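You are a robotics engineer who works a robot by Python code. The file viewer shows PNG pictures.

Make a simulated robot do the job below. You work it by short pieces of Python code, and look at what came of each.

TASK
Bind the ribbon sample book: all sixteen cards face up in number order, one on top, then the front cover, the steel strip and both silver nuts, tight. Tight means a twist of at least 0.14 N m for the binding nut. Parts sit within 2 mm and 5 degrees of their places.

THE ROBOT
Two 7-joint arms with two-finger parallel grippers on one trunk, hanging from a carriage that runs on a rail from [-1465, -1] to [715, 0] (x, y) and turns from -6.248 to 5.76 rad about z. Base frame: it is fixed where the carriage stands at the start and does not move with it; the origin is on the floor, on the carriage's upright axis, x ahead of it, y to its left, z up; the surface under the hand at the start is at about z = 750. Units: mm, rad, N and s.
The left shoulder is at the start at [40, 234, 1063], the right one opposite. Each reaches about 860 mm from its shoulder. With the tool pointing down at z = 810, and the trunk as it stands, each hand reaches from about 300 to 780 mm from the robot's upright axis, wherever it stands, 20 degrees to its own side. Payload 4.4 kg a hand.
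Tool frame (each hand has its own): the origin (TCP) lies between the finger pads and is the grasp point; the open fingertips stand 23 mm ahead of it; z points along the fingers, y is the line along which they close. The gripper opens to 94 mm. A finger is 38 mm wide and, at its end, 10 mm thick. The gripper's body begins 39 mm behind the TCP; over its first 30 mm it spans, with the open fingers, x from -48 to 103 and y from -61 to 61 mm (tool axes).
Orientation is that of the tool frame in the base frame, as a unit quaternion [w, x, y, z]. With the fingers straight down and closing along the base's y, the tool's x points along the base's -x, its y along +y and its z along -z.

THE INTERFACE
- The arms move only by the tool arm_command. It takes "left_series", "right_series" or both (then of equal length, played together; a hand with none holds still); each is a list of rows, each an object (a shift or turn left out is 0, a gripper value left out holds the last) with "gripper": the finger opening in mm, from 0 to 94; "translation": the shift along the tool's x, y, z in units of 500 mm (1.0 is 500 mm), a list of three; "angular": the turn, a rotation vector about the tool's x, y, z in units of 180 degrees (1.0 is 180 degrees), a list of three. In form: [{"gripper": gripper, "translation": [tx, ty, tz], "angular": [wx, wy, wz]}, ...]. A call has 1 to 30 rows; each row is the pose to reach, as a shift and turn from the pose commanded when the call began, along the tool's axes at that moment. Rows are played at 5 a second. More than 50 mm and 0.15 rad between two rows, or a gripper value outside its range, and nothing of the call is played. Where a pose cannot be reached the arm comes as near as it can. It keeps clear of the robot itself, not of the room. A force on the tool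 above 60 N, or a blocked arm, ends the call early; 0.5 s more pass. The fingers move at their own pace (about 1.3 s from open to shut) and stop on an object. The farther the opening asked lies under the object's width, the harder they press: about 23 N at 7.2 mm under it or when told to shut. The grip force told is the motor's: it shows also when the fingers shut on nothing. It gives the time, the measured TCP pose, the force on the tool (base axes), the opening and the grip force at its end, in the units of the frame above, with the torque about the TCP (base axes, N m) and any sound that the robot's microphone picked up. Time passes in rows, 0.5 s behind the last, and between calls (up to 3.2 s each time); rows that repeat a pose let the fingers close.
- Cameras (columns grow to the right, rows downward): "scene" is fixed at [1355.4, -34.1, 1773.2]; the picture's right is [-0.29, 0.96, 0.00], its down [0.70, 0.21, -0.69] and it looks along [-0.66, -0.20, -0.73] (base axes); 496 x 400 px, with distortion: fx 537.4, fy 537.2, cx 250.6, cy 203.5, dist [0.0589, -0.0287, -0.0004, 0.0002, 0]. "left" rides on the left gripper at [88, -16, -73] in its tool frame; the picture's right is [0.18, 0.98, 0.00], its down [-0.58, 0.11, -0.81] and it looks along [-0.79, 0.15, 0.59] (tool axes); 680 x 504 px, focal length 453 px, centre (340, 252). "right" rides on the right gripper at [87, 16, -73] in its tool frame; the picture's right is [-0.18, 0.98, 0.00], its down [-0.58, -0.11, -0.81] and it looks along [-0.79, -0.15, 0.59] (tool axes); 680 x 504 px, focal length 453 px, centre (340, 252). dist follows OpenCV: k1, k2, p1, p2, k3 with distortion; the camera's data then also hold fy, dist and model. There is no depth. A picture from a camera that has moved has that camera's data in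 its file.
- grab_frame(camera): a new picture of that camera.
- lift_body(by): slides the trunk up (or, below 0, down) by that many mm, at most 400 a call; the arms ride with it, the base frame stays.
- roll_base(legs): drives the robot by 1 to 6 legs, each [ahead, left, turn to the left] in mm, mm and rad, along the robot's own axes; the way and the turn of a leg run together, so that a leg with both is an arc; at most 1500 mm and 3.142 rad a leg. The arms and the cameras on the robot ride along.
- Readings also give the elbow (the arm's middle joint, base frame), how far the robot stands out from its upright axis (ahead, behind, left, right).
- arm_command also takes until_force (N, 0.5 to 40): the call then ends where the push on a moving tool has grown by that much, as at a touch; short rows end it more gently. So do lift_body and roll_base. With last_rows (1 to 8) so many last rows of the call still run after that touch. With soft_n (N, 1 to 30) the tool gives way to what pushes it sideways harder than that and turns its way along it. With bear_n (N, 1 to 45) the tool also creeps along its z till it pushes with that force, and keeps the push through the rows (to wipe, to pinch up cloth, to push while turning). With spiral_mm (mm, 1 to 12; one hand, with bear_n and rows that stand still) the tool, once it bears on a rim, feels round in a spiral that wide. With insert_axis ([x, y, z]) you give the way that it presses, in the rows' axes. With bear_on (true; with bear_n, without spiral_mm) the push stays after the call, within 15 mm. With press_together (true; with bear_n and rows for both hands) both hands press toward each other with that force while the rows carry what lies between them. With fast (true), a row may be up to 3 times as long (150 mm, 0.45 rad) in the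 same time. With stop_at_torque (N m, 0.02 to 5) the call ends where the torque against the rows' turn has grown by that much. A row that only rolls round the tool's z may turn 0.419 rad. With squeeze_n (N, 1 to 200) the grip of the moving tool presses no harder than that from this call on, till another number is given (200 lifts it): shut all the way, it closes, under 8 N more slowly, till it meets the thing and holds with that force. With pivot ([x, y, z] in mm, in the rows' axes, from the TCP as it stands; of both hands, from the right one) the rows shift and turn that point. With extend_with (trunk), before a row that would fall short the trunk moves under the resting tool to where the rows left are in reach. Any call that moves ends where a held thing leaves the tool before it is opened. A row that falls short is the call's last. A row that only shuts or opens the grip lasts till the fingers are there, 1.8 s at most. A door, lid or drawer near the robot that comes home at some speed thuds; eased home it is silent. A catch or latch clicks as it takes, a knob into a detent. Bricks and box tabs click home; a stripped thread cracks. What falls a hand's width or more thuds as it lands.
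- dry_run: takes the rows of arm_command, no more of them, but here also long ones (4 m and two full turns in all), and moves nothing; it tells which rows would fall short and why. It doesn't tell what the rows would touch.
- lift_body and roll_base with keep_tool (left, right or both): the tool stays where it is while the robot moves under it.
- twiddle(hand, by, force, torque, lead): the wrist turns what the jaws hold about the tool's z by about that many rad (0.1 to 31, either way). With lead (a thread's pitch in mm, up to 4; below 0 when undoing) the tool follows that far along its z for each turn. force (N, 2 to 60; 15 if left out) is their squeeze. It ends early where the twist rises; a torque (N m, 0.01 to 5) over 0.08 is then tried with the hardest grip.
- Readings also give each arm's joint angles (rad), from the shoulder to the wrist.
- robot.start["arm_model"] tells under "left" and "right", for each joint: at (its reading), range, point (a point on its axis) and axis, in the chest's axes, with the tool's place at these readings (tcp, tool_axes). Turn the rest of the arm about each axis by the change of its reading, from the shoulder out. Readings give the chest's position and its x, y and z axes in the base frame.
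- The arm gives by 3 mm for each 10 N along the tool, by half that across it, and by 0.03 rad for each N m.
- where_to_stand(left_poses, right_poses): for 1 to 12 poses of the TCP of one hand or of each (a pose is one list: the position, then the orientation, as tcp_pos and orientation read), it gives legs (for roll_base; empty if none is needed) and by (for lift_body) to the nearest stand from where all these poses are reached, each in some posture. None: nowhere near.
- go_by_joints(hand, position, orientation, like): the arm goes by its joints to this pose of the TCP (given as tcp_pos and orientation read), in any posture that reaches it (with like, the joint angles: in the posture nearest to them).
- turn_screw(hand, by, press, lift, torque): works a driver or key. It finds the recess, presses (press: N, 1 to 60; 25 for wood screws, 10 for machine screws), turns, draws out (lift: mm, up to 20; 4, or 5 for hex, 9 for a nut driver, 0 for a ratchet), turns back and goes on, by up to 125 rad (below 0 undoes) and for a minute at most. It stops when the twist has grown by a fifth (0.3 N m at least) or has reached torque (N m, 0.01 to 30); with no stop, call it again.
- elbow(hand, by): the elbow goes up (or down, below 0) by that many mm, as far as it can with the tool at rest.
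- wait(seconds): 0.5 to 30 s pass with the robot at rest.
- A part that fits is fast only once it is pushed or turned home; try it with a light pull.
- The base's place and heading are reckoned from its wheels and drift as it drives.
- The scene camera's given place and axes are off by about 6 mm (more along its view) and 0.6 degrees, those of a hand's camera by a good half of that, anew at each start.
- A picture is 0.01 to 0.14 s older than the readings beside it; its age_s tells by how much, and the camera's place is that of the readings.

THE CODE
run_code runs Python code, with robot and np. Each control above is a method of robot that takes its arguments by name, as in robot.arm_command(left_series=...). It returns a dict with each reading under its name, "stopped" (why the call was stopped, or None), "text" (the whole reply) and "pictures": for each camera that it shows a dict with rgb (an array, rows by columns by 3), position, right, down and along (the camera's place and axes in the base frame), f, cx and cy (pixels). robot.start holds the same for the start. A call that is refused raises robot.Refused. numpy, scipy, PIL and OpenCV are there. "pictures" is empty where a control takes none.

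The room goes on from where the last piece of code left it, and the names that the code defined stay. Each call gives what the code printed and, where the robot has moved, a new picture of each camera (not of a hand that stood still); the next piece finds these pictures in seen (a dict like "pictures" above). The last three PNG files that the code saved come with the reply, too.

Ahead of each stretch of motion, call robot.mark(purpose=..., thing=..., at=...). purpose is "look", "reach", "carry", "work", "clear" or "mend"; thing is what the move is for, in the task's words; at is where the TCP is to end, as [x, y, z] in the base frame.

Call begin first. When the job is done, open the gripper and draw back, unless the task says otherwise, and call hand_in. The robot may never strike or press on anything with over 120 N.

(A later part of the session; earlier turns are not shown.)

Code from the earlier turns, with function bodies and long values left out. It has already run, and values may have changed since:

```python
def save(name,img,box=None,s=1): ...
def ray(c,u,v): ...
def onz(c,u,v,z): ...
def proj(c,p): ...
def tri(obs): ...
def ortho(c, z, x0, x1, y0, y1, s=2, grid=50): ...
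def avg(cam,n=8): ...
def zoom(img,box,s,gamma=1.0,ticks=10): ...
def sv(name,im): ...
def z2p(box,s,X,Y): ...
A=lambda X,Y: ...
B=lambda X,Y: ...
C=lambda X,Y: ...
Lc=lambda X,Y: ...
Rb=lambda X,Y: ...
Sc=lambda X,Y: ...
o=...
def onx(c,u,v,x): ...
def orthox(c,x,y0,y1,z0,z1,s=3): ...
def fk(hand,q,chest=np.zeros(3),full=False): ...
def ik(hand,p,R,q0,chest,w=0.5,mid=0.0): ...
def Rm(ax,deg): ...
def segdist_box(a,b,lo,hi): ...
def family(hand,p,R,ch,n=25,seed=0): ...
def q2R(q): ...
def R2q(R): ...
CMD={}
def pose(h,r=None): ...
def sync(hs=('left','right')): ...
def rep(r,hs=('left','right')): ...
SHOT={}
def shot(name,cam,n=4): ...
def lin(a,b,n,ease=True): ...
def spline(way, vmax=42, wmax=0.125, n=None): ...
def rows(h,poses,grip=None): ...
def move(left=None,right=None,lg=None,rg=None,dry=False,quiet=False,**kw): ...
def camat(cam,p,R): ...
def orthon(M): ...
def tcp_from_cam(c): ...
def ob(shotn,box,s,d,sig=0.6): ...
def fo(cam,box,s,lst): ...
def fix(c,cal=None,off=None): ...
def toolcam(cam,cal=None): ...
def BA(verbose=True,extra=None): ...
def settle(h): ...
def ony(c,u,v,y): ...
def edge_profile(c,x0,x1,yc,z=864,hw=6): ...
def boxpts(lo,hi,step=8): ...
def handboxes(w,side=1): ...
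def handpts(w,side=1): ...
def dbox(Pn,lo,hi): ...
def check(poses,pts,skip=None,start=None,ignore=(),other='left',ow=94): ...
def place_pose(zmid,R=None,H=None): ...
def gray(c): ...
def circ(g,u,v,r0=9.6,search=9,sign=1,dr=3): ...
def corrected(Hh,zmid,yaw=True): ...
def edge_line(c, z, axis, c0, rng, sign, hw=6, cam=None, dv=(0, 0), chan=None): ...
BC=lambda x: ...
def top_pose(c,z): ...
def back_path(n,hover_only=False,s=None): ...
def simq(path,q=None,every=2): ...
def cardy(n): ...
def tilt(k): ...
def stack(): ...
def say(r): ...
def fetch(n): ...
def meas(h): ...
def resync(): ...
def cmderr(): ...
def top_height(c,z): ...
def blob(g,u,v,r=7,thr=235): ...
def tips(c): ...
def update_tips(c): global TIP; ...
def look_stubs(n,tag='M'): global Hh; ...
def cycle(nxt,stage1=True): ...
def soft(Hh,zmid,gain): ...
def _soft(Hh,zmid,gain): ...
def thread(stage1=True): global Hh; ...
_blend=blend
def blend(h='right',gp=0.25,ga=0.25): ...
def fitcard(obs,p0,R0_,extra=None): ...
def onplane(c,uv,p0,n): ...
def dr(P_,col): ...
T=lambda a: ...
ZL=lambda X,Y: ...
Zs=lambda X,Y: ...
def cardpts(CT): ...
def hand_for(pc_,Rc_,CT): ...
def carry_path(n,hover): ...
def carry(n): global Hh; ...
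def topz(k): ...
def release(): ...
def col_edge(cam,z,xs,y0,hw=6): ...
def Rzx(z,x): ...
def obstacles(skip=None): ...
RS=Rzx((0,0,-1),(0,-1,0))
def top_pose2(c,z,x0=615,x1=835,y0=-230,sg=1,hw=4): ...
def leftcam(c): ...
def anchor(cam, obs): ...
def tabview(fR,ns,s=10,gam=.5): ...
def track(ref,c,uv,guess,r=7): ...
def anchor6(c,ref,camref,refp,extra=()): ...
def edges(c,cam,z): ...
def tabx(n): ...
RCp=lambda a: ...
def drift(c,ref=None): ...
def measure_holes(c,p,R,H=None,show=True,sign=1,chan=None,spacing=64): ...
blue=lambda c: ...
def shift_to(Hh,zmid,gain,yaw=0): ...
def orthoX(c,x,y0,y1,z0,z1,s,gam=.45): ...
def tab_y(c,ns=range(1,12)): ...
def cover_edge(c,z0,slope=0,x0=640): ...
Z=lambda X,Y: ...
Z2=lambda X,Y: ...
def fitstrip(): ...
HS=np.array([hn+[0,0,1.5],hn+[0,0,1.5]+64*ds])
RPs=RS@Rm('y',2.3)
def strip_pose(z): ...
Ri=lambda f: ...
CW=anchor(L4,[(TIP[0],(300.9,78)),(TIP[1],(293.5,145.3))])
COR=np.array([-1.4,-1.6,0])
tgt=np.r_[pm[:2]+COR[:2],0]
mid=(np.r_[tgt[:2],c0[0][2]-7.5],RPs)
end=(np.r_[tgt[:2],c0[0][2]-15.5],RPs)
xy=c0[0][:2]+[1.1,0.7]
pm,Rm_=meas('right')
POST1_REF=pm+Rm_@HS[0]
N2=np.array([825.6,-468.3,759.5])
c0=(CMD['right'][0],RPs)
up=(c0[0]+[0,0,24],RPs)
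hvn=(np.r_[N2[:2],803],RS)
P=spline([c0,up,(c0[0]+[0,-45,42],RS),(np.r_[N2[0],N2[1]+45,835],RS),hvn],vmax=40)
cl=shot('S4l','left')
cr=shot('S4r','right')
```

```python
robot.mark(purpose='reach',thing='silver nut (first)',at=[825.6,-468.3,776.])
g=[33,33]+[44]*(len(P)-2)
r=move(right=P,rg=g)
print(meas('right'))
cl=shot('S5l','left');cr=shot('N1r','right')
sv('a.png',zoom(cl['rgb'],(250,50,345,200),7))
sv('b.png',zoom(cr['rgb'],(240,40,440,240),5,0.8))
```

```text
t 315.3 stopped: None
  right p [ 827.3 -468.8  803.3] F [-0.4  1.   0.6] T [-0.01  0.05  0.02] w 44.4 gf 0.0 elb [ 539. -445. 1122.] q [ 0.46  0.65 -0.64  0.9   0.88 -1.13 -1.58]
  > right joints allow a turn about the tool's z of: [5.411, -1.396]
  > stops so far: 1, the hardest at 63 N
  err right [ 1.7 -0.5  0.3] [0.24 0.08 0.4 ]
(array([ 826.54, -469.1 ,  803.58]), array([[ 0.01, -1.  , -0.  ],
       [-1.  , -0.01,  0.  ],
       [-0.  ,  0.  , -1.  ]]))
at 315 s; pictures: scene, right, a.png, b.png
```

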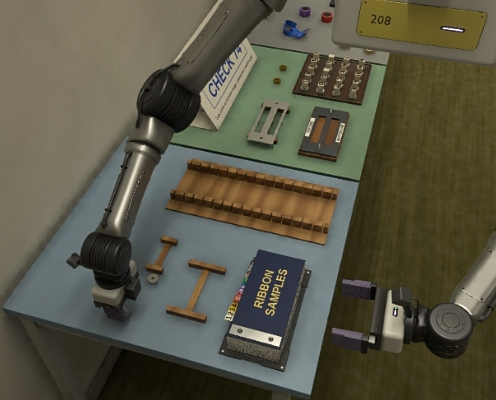

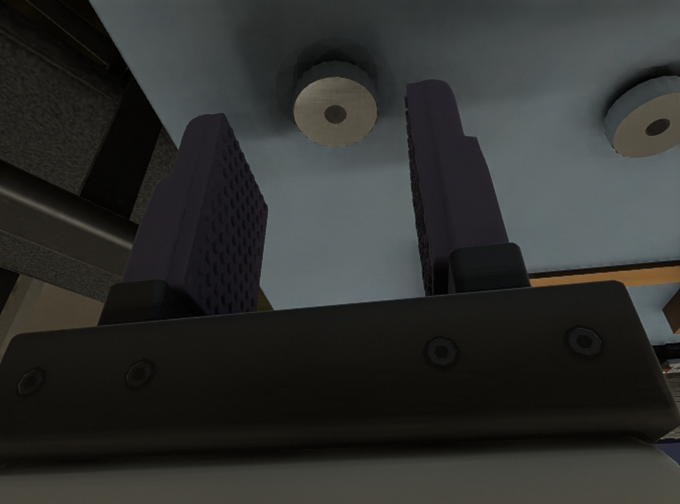

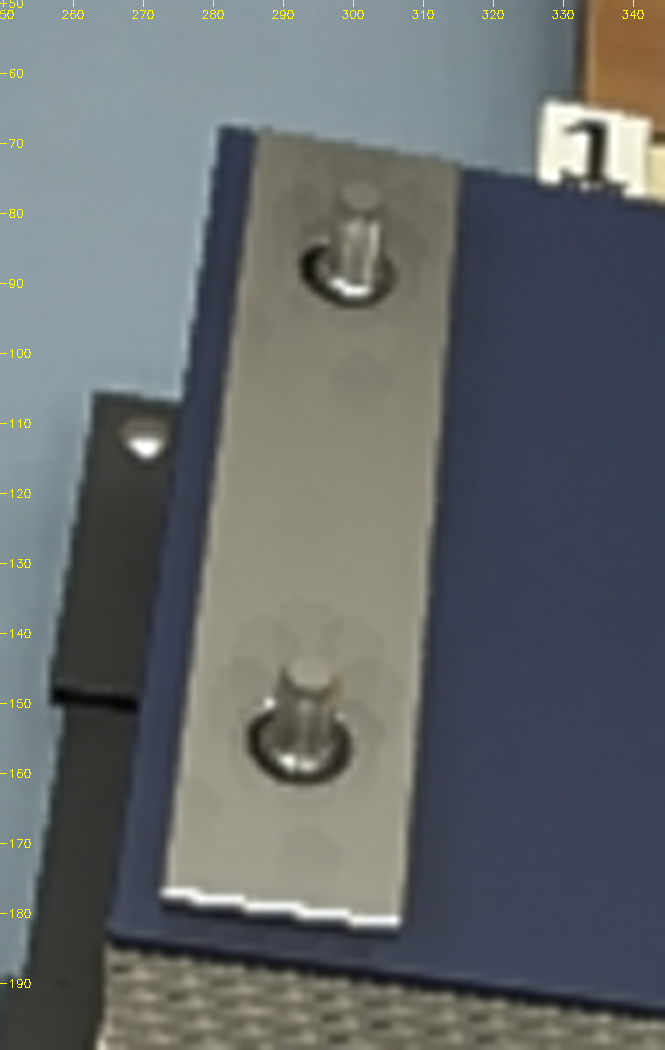

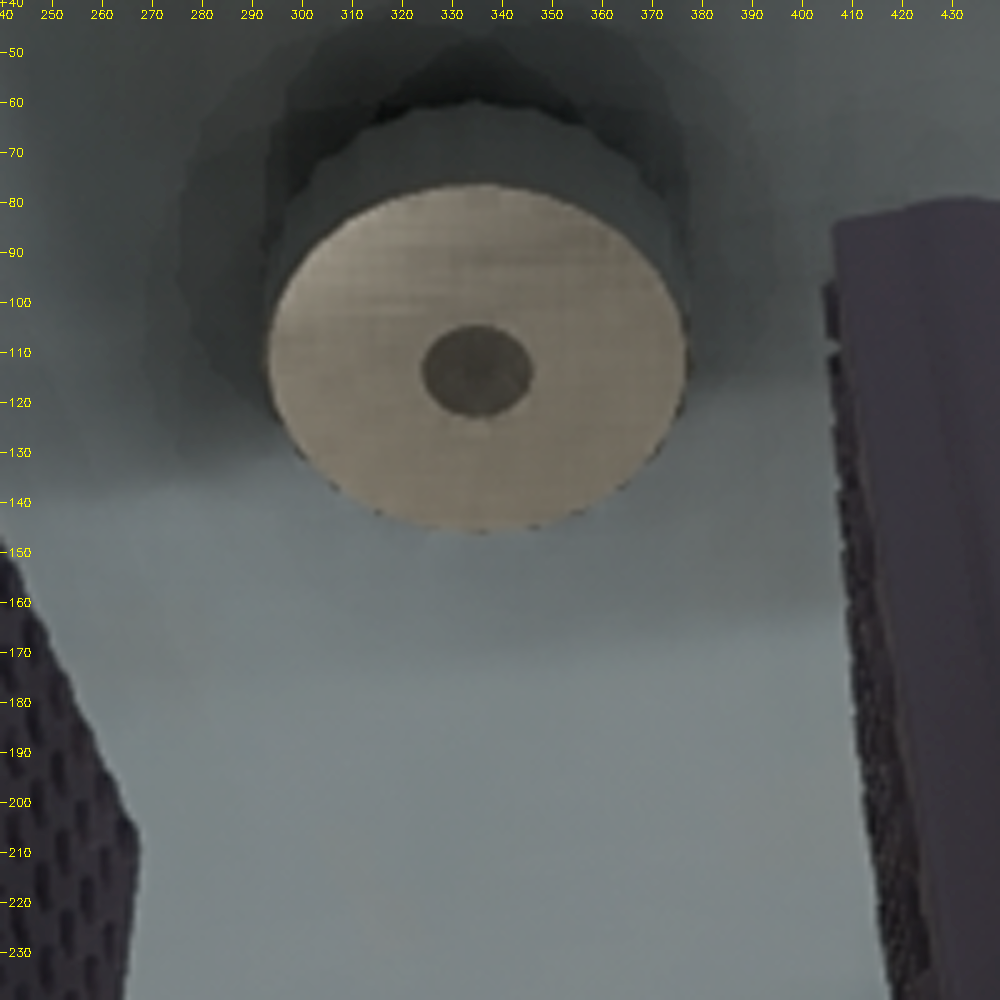

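```python
c=fix(SHOT['N1r'])
for z in (757.5,759.5,761.5):
    ctr=onz(c,335.1,113.6,z);L=onz(c,293.1,111,z);R_=onz(c,377.2,110,z);T=onz(c,335,76.3,z);B=onz(c,336,146,z)
    print(z,ctr,np.linalg.norm(L-R_),np.linalg.norm(T-B),(L+R_)/2,(T+B)/2,'near bottom edge z',ony(c,335,59.5,T[1]-0.4),'n1',onz(c,657.5,127,z))
print(SHOT['N1r']['tcp'][0],c['position'])
tc=toolcam('right');print(tc['position'])
```

```text
757.5 [ 824.4  -465.02  757.5 ] 26.245398800414623 26.081949662871253 [ 824.19 -466.16  757.5 ] [ 824.28 -464.95  757.5 ] near bottom edge z [ 822.09 -478.21  749.43] n1 [ 722.28 -442.11  757.5 ]
759.5 [ 824.13 -466.5   759.5 ] 25.802741601163003 25.642049211116447 [ 823.92 -467.62  759.5 ] [ 824.01 -466.43  759.5 ] near bottom edge z [ 821.86 -479.48  751.58] n1 [ 723.73 -443.97  759.5 ]
761.5 [ 823.86 -467.99  761.5 ] 25.360084401911493 25.202148759361698 [ 823.66 -469.09  761.5 ] [ 823.74 -467.91  761.5 ] near bottom edge z [ 821.63 -480.74  753.73] n1 [ 725.18 -445.84  761.5 ]
[ 827.3 -468.8  803.3] [ 808.3  -552.91  876.08]
[ 83.28  18.27 -72.28]
at 315 s; pictures: none, as the robot has not moved
```

```python
im=SHOT['N1r']['rgb']
sv('a.png',zoom(im,(160,100,300,330),4.5,0.45))
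sv('b.png',zoom(im,(390,65,530,310),4.2,0.45))
tc=toolcam('right')
for y in (-22.2,-23.2):
    for P_ in ([19,y,23],[-19,y,23],[19,y,0],[-19,y,0],[-19,y,-10],[0,y,23],[19,-y,23],[-19,-y,23],[19,-y,0],[-19,-y,0]):
        print(P_,proj(tc,np.array(P_,float)).round(1))
```

```text
[19, -22.2, 23] [225.  109.6]
[-19, -22.2, 23] [270.4 209. ]
[19, -22.2, 0] [209.6 174.8]
[-19, -22.2, 0] [263.4 269.4]
[-19, -22.2, -10] [259.8 299.8]
[0, -22.2, 23] [250.4 165.2]
[19, 22.2, 23] [403.4  81.3]
[-19, 22.2, 23] [411.5 191.6]
[19, 22.2, 0] [412.9 146.8]
[-19, 22.2, 0] [419.5 253.1]
[19, -23.2, 23] [221.2 110.2]
[-19, -23.2, 23] [267.4 209.4]
[19, -23.2, 0] [205.3 175.3]
[-19, -23.2, 0] [260.  269.8]
[-19, -23.2, -10] [256.3 300.1]
[0, -23.2, 23] [247.  165.6]
[19, 23.2, 23] [407.6  80.6]
[-19, 23.2, 23] [414.8 191.2]
[19, 23.2, 0] [417.8 146.1]
[-19, 23.2, 0] [423.2 252.7]
at 315 s; pictures: a.png, b.png
```

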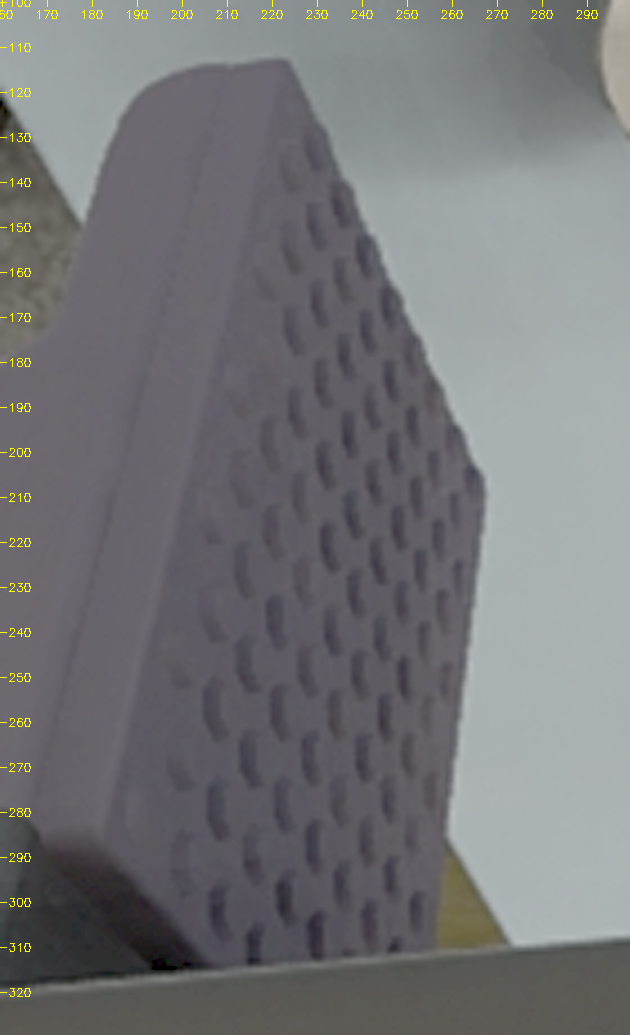

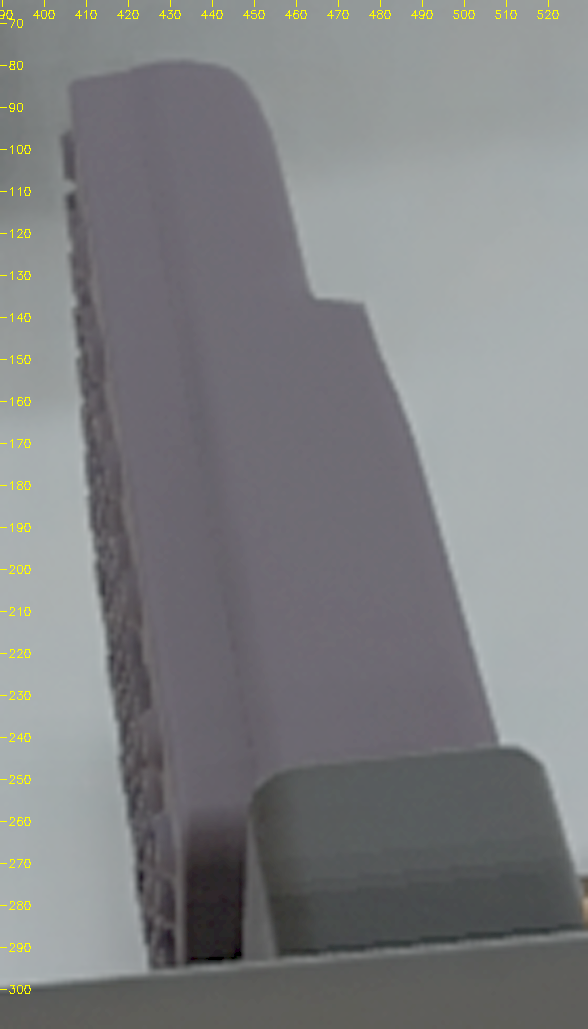

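```python
print(_blend('right',0.8,0.7))
c0=CMD['right']
g1=(np.array([823.5,-465.6,775.3]),RS)
P=spline([c0,(g1[0]+[0.3,-0.3,12],RS),g1],vmax=9)
print(len(P))
r=move(right=P,rg=38,until_force=6)
print(meas('right'))
cr=shot('N2r','right')
sv('b.png',zoom(cr['rgb'],(250,70,430,250),5,0.7))
```

```text
(array([ 0.94, -0.8 ,  0.58]), array([0.15, 0.06, 0.45]))
5
t 316.9 stopped: None
  right p [ 824.4 -465.3  775.1] F [ 0.2 -0.3  0. ] T [ 0.   -0.02  0.01] w 38.1 gf 0.1 elb [ 553. -425. 1112.] q [ 0.48  0.59 -0.65  0.76  0.88 -1.06 -1.63]
  > right joints allow a turn about the tool's z of: [5.236, -1.396]
  > stops so far: 1, the hardest at 63 N
  err right [ 0.9  0.3 -0.2] [ 0.    0.   -0.16]
(array([ 823.4 , -465.59,  775.06]), array([[-0., -1.,  0.],
       [-1.,  0.,  0.],
       [-0., -0., -1.]]))
at 317 s; pictures: scene, right, b.png
```

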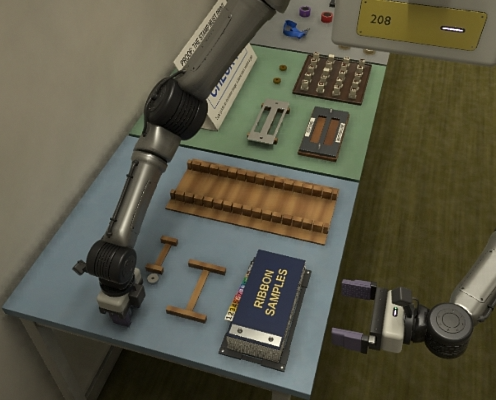

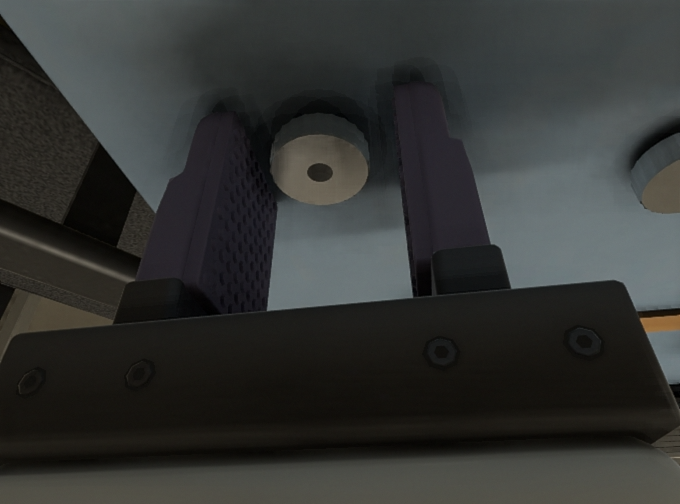

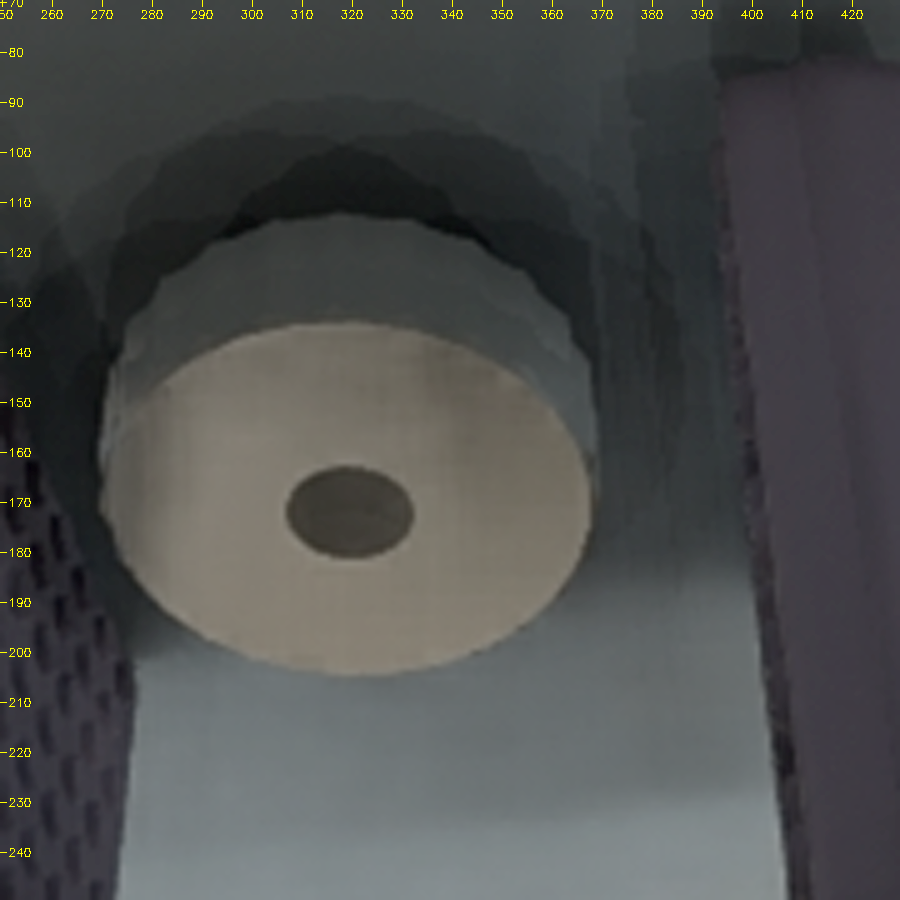

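```python
tc=toolcam('right')
def nut_tool(uv,L,R_,T,B):
    for z in (15.5,16.5,17.5,18.5):
        ctr=onz(tc,*uv,z);print(z,ctr.round(2),'dia',np.linalg.norm(onz(tc,*L,z)-onz(tc,*R_,z)).round(2),np.linalg.norm(onz(tc,*T,z)-onz(tc,*B,z)).round(2))
nut_tool((319.6,172.0),(270.6,168),(367.8,170),(318,133.8),(321,204.6))
o=tri([(fix(SHOT['N1r']),(335.1,113.6)),(fix(SHOT['N2r']),(319.6,172.0))]);print(o)
print(onz(fix(SHOT['N2r']),319.6,172,757.7),SHOT['N2r']['tcp'][0])
```

```text
15.5 [ 0.94 -1.75 15.5 ] dia 25.6 25.55
16.5 [ 0.01 -1.98 16.5 ] dia 25.9 25.84
17.5 [-0.93 -2.21 17.5 ] dia 26.19 26.13
18.5 [-1.87 -2.44 18.5 ] dia 26.48 26.42
Traceback (most recent call last):
  File "code103", line 6, in <module>
    o=tri([(fix(SHOT['N1r']),(335.1,113.6)),(fix(SHOT['N2r']),(319.6,172.0))]);print(o)
  File "code2", line 22, in tri
    for c,u,v in obs:
        ^^^^^
ValueError: not enough values to unpack (expected 3, got 2)
at 317 s; pictures: none, as the robot has not moved
```

```python
c0=CMD['right'];g2=(c0[0]+[1.6,0,0],RS)
r=move(right=[g2,g2,g2,g2],rg=[32,20,12,12])
cr=shot('N3r','right')
sv('b.png',zoom(cr['rgb'],(250,70,430,250),5,0.7))
```

```text
t 318.6 stopped: None
  right p [ 824.3 -464.   774. ] F [0.5 0.1 1. ] T [ 0.02 -0.02  0.01] w 24.0 gf 23.2 elb [ 550. -422. 1112.] q [ 0.48  0.58 -0.65  0.75  0.88 -1.06 -1.64]
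  > right joints allow a turn about the tool's z of: [5.236, -1.396]
  > stops so far: 1, the hardest at 63 N
  err right [-0.8  1.6 -1.3] [ 0.    0.   -0.16]
at 319 s; pictures: scene, right, b.png
```

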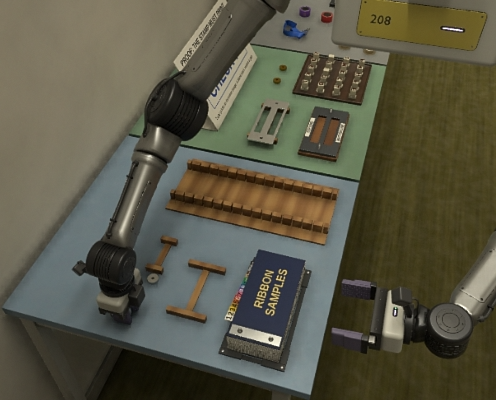

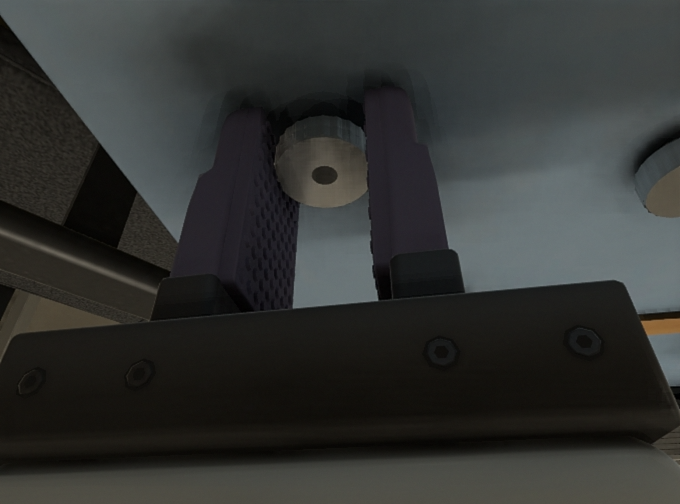

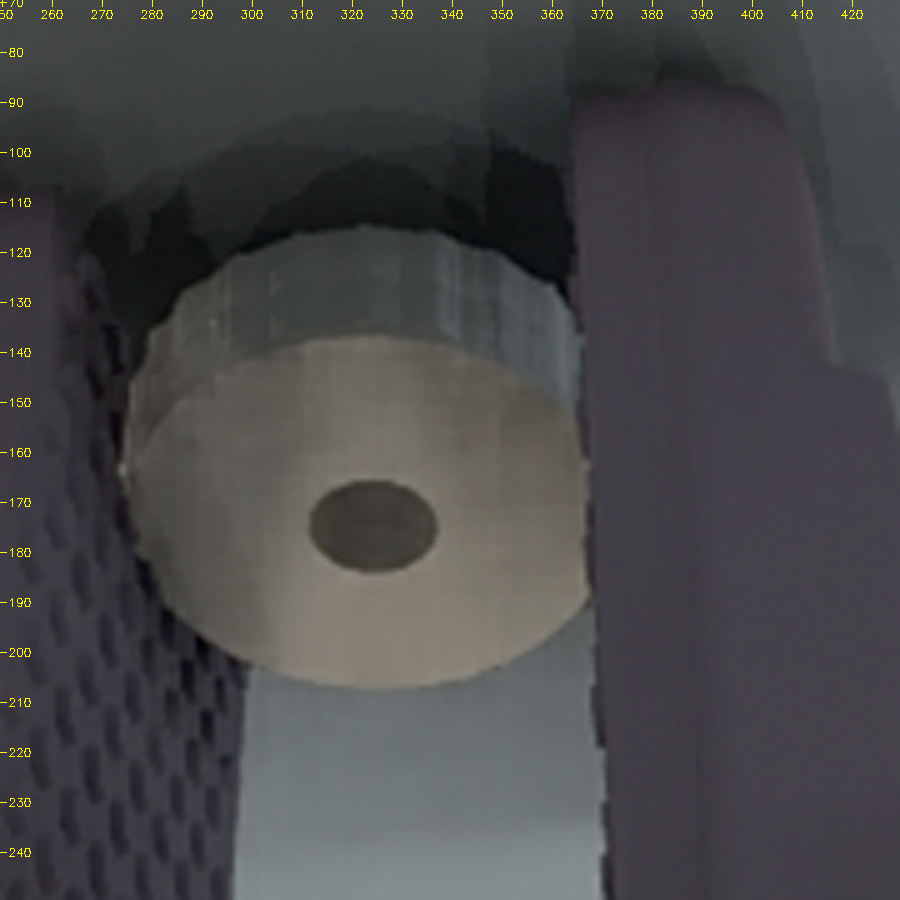

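```python
tc=toolcam('right');NT=onz(tc,324.3,174.8,16.8);print('nut top in tool',NT)
for z in (818,819,820.1): print(onz(fix(SHOT['S3r']),336,220.7,z),onz(fix(SHOT['S4r']),336,220.5,z))
PA=np.array([825.6,-205.3,819.5])
_blend('right',0.6,0.5)
c0=CMD['right']
def nut_pose(Pp,zb,R=RS,N=None):
    N=NT if N is None else N
    return np.r_[Pp[:2],zb]-R@(N+[0,0,8]),R
hv=nut_pose(PA,833.);print(hv[0])
robot.mark(purpose='carry',thing='silver nut (first)',at=list(map(float,nut_pose(PA,818)[0])))
P=spline([c0,(c0[0]+[0,2,25],RS),(np.array([825,-400,845.]),RS),(np.array([825.5,-260,868.]),RS),hv],vmax=40)
print(len(P))
r=move(right=P)
print(meas('right'))
cl=shot('N4l','left');cr=shot('N4r','right')
sv('a.png',zoom(cl['rgb'],(255,10,345,130),8))
sv('b.png',zoom(cr['rgb'],(260,40,420,220),5.5,0.6))
```

```text
nut top in tool [-1.52 -1.02 16.8 ]
[ 825.38 -201.58  818.  ] [ 825.37 -201.56  818.  ]
[ 825.17 -202.65  819.  ] [ 825.16 -202.64  819.  ]
[ 824.94 -203.84  820.1 ] [ 824.93 -203.82  820.1 ]
[ 824.58 -206.82  857.8 ]
10
t 321.0 stopped: None
  right p [ 824.8 -207.1  857.8] F [0.1 0.1 0.1] T [ 0.02 -0.01  0.01] w 24.0 gf 22.9 elb [ 550. -370. 1084.] q [ 0.44  0.44 -0.78  1.39  0.61 -1.45 -0.97]
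  > right joints allow a turn about the tool's z of: [3.665, -2.269]
  > stops so far: 1, the hardest at 63 N
  err right [ 0.22 -0.28  0.  ] [-0.    0.   -0.16]
(array([ 823.94, -207.13,  857.3 ]), array([[-0., -1.,  0.],
       [-1.,  0.,  0.],
       [-0., -0., -1.]]))
at 321 s; pictures: scene, right, a.png, b.png
```

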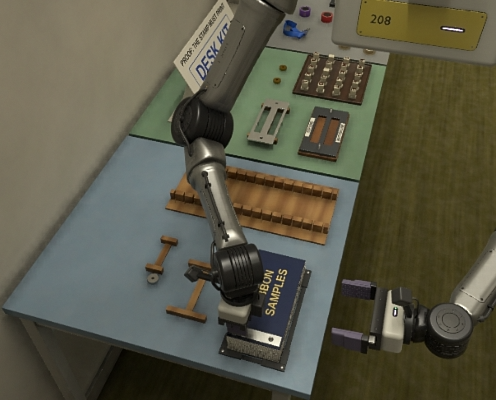

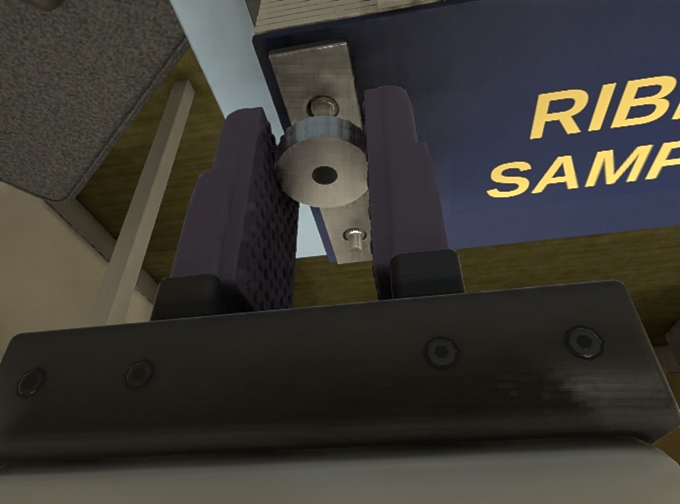

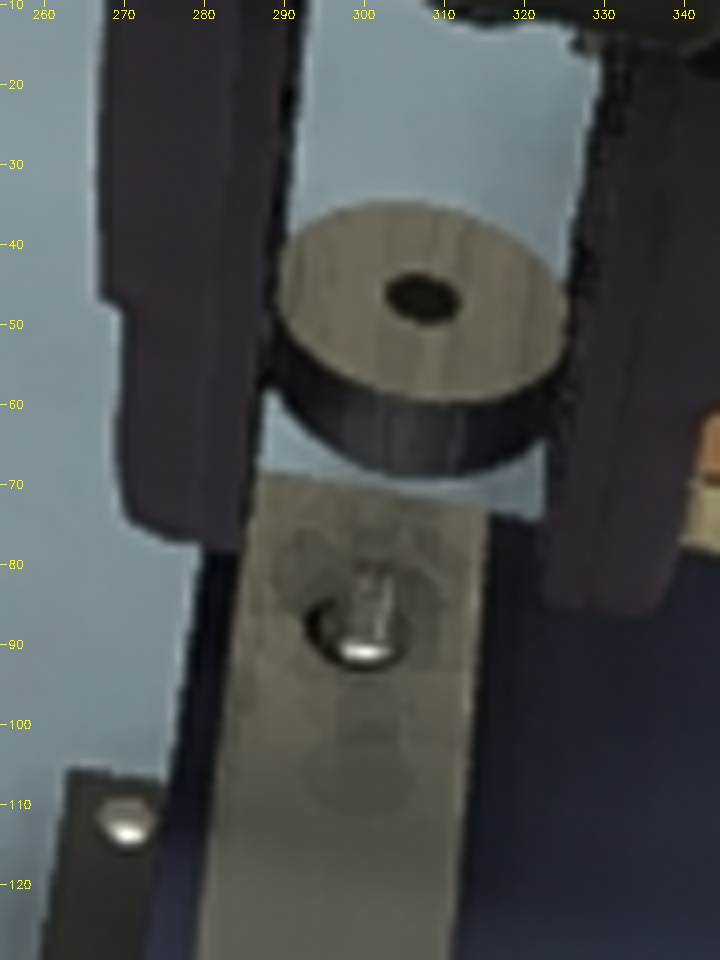

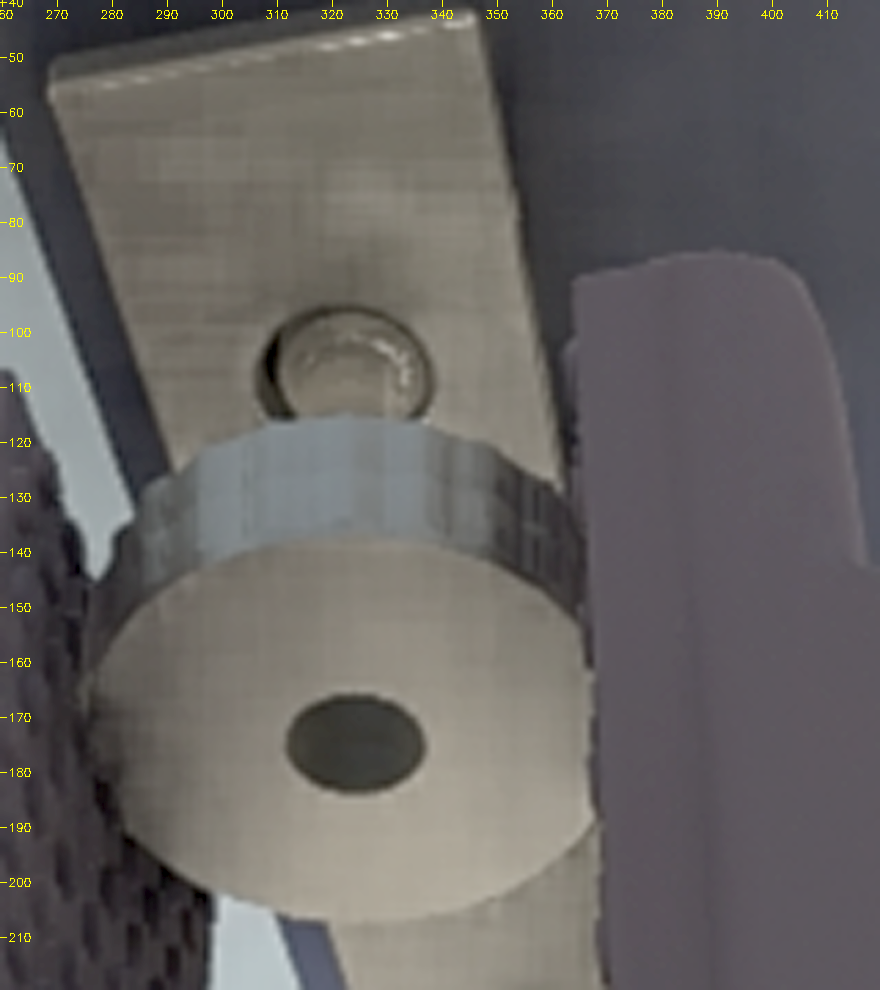

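```python
cr=fix(SHOT['N4r'])
def T2(uvl,uvr,cr_,cl_=None):
    o=tri([(cl_ or CW,*uvl),(cr_,*uvr)]);return o
print('nut',T2((307.2,46.7),(324.3,174.8),cr))
print('hole1',T2((299.0,88.2),(322.1,108.3),cr))
print('hole2',T2((292.3,155.7),(354.3,234.5),cr))
print('tip2',T2((293.6,145.3),(356.7,249),cr))
c4=fix(SHOT['S4r'])
print('S4 hole1',T2((299.0,88.2),(335.0,196.8),c4),'tip1',T2((300.9,78),(336,220.4),c4))
sv('b.png',zoom(SHOT['N4r']['rgb'],(330,215,380,265),14,0.8))
sv('a.png',zoom(SHOT['N4r']['rgb'],(298,85,348,125),16,0.8))
```

```text
nut (array([ 824.24, -208.95,  843.5 ]), [array([1.2, 0.4]), array([-3.3,  0.5])])
hole1 (array([ 826.31, -205.56,  810.59]), [array([1.2, 0.4]), array([-2.8,  0.4])])
hole2 (array([ 826.04, -141.3 ,  810.69]), [array([1.2, 0.3]), array([-1.8,  0.2])])
tip2 (array([ 825.54, -142.56,  819.36]), [array([2. , 0.5]), array([-3.1,  0.3])])
S4 hole1 (array([ 826.18, -204.79,  811.25]), [array([1.3, 0.4]), array([-3.3,  0.4])]) tip1 (array([ 825.77, -204.56,  820.76]), [array([1.3, 0.4]), array([-3.4,  0.4])])
at 321 s; pictures: b.png, a.png
```

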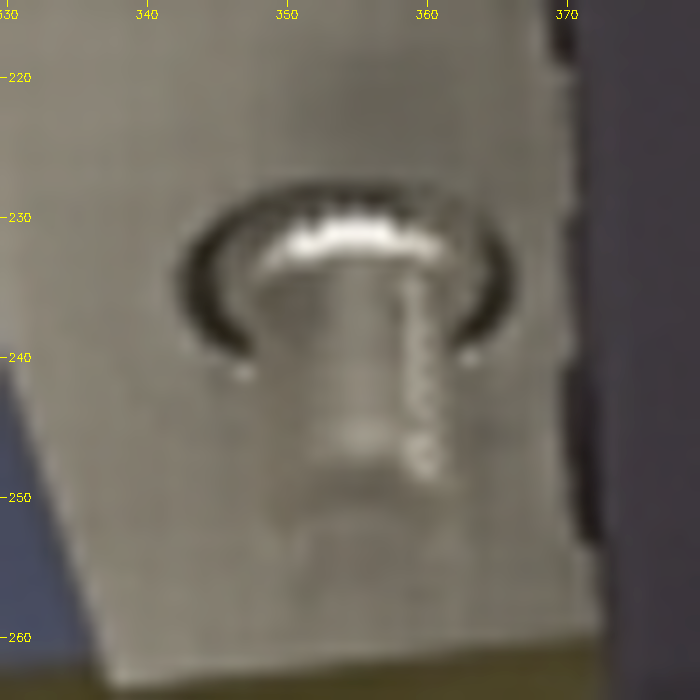

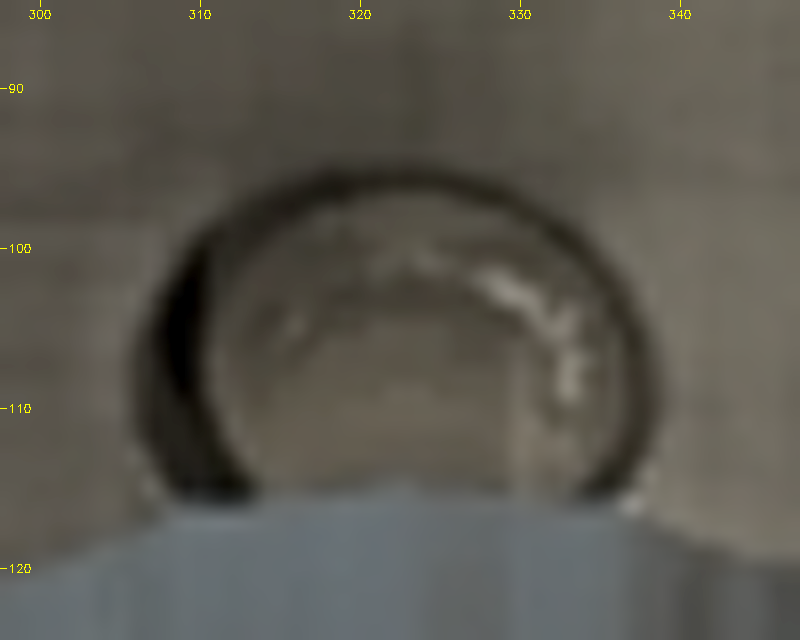

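```python
for nm,ul in (('S1r',(300.6,61.9)),('S2r',(302.8,80.5)),('S3r',(300.3,86.2))):
    c=fix(SHOT[nm]);X=T2(ul,(336.8,200.8),c)[0];p,R=SHOT[nm]['tcp'];print(nm,X,'tool',R.T@(X-p),'p',p,tcp_from_cam(SHOT[nm])[0])
X=T2((307.2,46.7),(324.3,174.8),fix(SHOT['N4r']))[0];p,R=SHOT['N4r']['tcp'];print('nut',R.T@(X-p),tcp_from_cam(SHOT['N4r'])[0])
print(tri([(fix(SHOT['N1r']),335.1,113.6),(fix(SHOT['N2r']),319.6,172.0)]))
for z in (841,843.5):
    print(z,np.linalg.norm(onz(CW,289.2,45,z)-onz(CW,325.8,49,z)),np.linalg.norm(onz(CW,306,34.7,z)-onz(CW,308.5,59.9,z)))
# hole size as scale check
print(np.linalg.norm(onz(fix(SHOT['N4r']),305.8,108.5,810.6)-onz(fix(SHOT['N4r']),338.5,108.3,810.6)))
```

```text
S1r [ 826.72 -205.23  833.49] tool [-14.54  -0.    20.21] p [ 826.7 -218.9  854.3] [ 824.8  -220.54  854.57]
S2r [ 824.87 -206.9   817.  ] tool [-15.11  -0.05  21.08] p [ 824.8 -221.1  838.7] [ 824.35 -222.01  837.88]
S3r [ 825.51 -204.96  813.11] tool [-15.64   0.62  18.54] p [ 826.1 -219.8  832.3] [ 824.37 -219.72  833.6 ]
nut [ 1.86  0.55 14.3 ] [ 823.08 -207.16  856.81]
(array([ 824.34, -465.82,  758.51]), [array([-0.3, -0.1]), array([0.3, 0.1])])
841 25.082539477972794 25.684322261291904
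843.5 24.77462549775696 25.369020778219795
10.145443095362982
at 321 s; pictures: none, as the robot has not moved
```

```python
pm,_=meas('right');c0=CMD['right'];print(pm-c0[0])
_blend('right',0.5,0.5);c0=CMD['right']
g=(pm+[1.65,3.5,-11.0],RS)
P=spline([c0,(g[0]+[0,-0.4,4],RS),g],n=4)
r=move(right=P,until_force=2.5)
print(meas('right'))
cl=shot('N5l','left');cr=shot('N5r','right')
sv('a.png',zoom(cl['rgb'],(270,30,345,110),11))
sv('b.png',zoom(cr['rgb'],(260,70,420,280),4.5,0.6))
```

```text
[-0.64 -0.31 -0.5 ]
t 322.6 stopped: stopped in row 4 (right hand): the force on the tool changed by as much as was asked; the commanded pose now lies on the row's line, as far along as the tool got
  right p [ 827.1 -204.5  845. ] F [-0.5  0.1  0.4] T [-0.02  0.03 -0.01] w 24.0 gf 23.0 elb [ 554. -364. 1081.] q [ 0.45  0.42 -0.79  1.34  0.61 -1.42 -0.99]
  > right joints allow a turn about the tool's z of: [3.665, -2.269]
  > stops so far: 1, the hardest at 63 N
  > stopped in row 4 (right hand): the force on the tool changed by as much as was asked; the commanded pose now lies on the row's line, as far along as the tool got
(array([ 826.99, -204.8 ,  845.42]), array([[-0., -1.,  0.],
       [-1.,  0.,  0.],
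       [-0., -0., -1.]]))
at 323 s; pictures: scene, right, a.png, b.png
```

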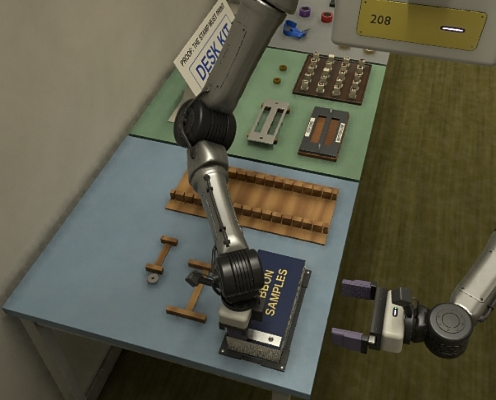

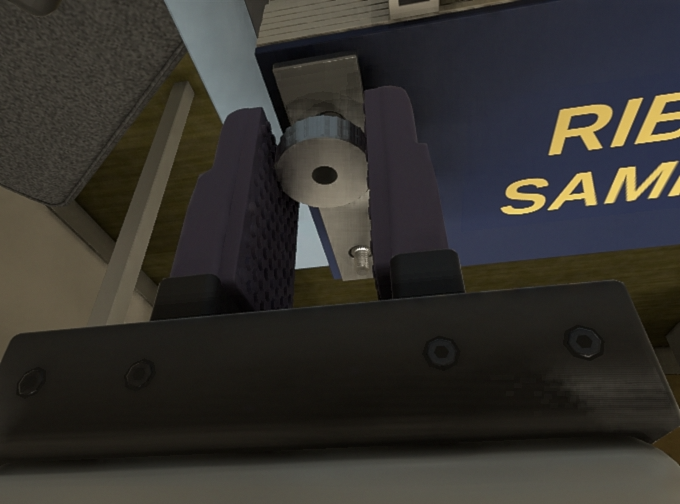

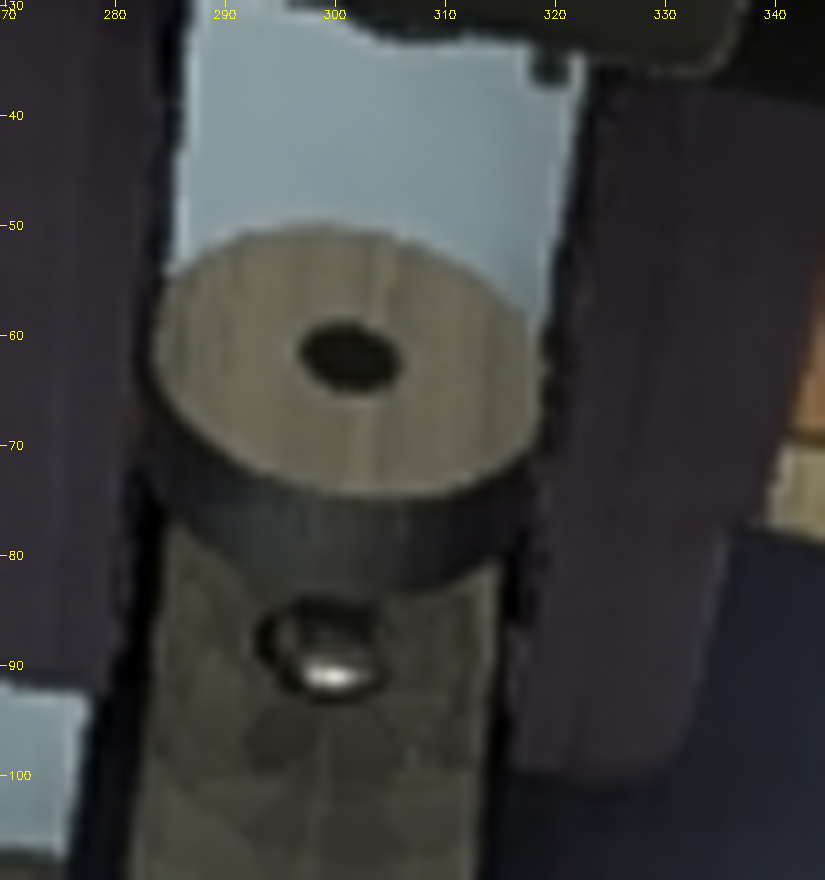

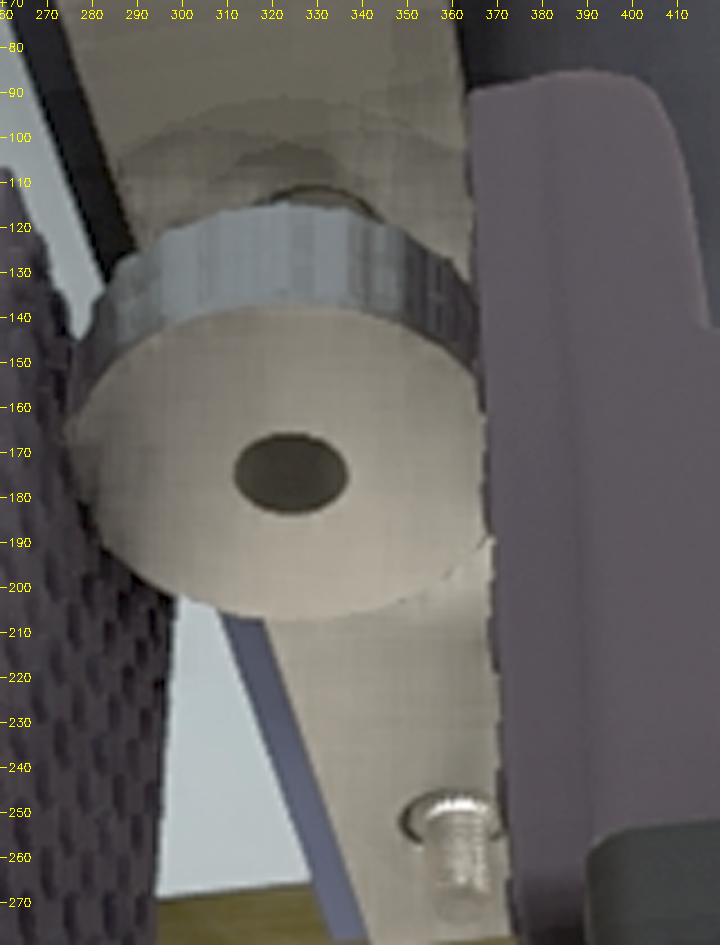

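```python
sv('b.png',np.hstack([zoom(SHOT['N5r']['rgb'],(340,235,380,285),12,0.8),zoom(SHOT['N5r']['rgb'],(310,90,350,140),12,0.8)]))
sv('a.png',np.vstack([zoom(SHOT['N5r']['rgb'],(262,45,372,80),8,0.7),zoom(SHOT['N4r']['rgb'],(256,30,366,65),8,0.7),zoom(SHOT['S4r']['rgb'],(268,125,378,160),8,0.7)]))
cr=fix(SHOT['N5r'])
X=T2((301.4,62.0),(324.2,174.8),cr);print('nut',X,tcp_from_cam(SHOT['N5r'])[0])
print('hole2',T2((292.3,155.7),(360.3,252.2),cr))
print('near rim',onz(cr,329.5,110.5,810.6),onz(fix(SHOT['N4r']),322.5,94.8,810.6),onz(fix(SHOT['S4r']),335,184.7,811.25))
```

```text
nut (array([ 827.46, -206.83,  832.47]), [array([0.4, 0.1]), array([-1. ,  0.1])]) [ 826.88 -205.11  845.85]
hole2 (array([ 826.64, -141.28,  810.82]), [array([0.3, 0.1]), array([-0.5,  0. ])])
near rim [ 825.34 -210.23  810.6 ] [ 824.3  -210.23  810.6 ] [ 824.24 -209.67  811.25]
at 323 s; pictures: b.png, a.png
```

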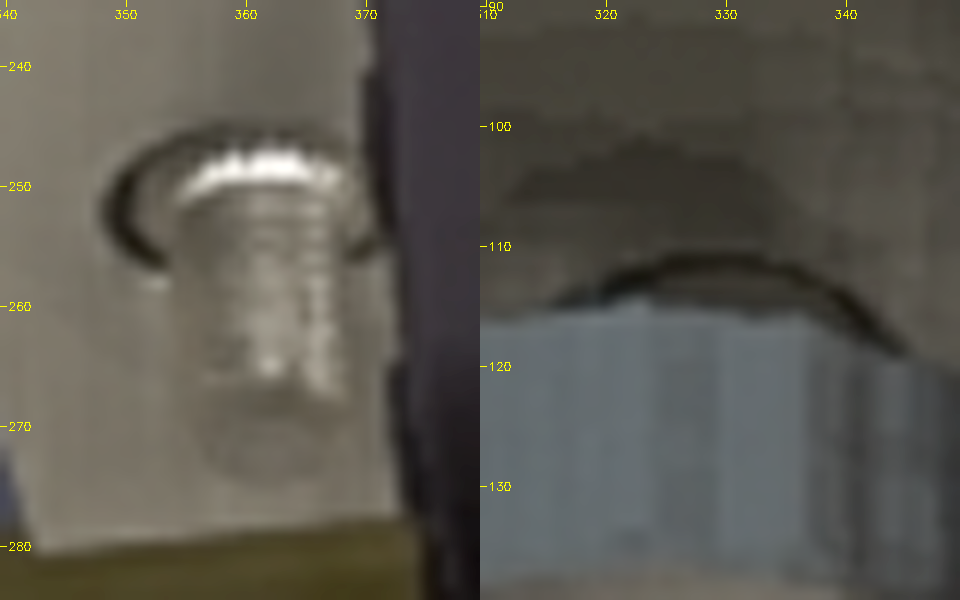

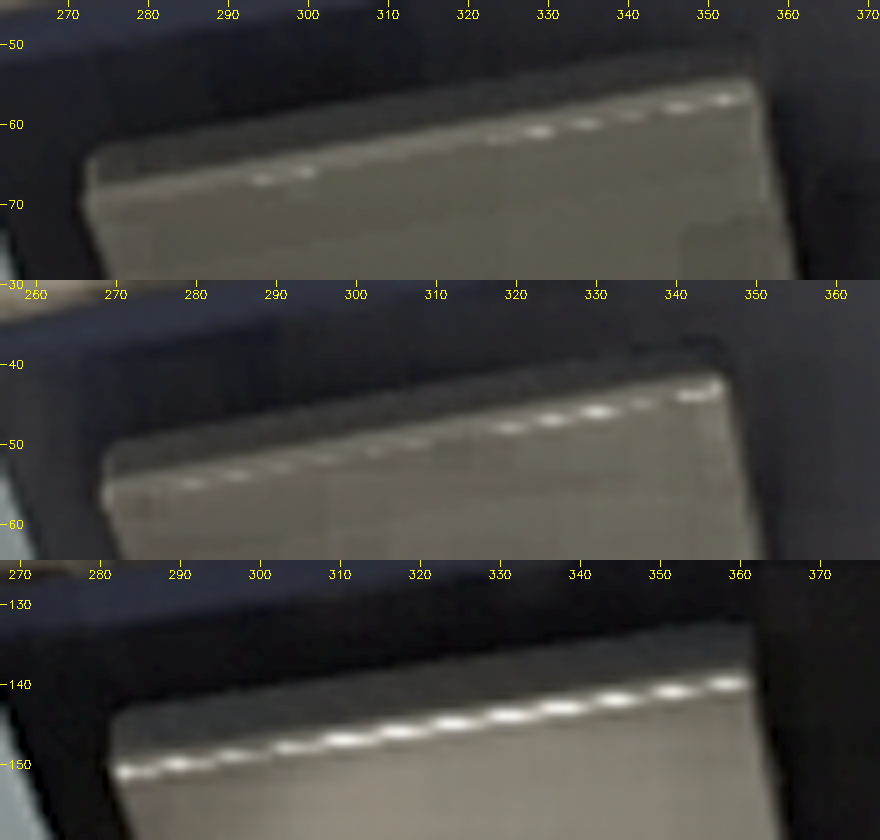

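```python
NT=np.array([1.75,-0.7,13.3])
pm,Rr=meas('right');print(pm,tcp_from_cam(SHOT['N5r'])[0]);CMD['right']=(pm,Rr)
g=pm+[-0.8,1.5,0.4]
P=[(g,RS),(g+[0,0,-1],RS),(g+[0,0,-2.5],RS),(g+[0,0,-4],RS),(g+[0,0,-5.5],RS),(g+[0,0,-7],RS)]
r=move(right=P,until_force=4)
print(meas('right'))
cl=shot('N6l','left');cr=shot('N6r','right')
sv('a.png',zoom(cl['rgb'],(270,30,345,110),11))
sv('b.png',zoom(cr['rgb'],(260,50,420,300),4,0.6))
```

```text
[ 826.99 -204.8   845.42] [ 826.88 -205.11  845.85]
t 324.4 stopped: stopped in row 6 (right hand): the force on the tool changed by as much as was asked; the commanded pose now lies on the row's line, as far along as the tool got
  right p [ 826.3 -202.8  840.8] F [ 0.9 -0.4  0.4] T [0.03 0.05 0.02] w 24.0 gf 22.3 elb [ 549. -365. 1078.] q [ 0.44  0.41 -0.79  1.33  0.6  -1.41 -0.99]
  > right joints allow a turn about the tool's z of: [3.665, -2.269]
  > stops so far: 1, the hardest at 63 N
  > stopped in row 6 (right hand): the force on the tool changed by as much as was asked; the commanded pose now lies on the row's line, as far along as the tool got
(array([ 825.17, -203.35,  841.32]), array([[-0., -1., -0.],
       [-1.,  0.,  0.],
       [-0.,  0., -1.]]))
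at 324 s; pictures: scene, right, a.png, b.png
```

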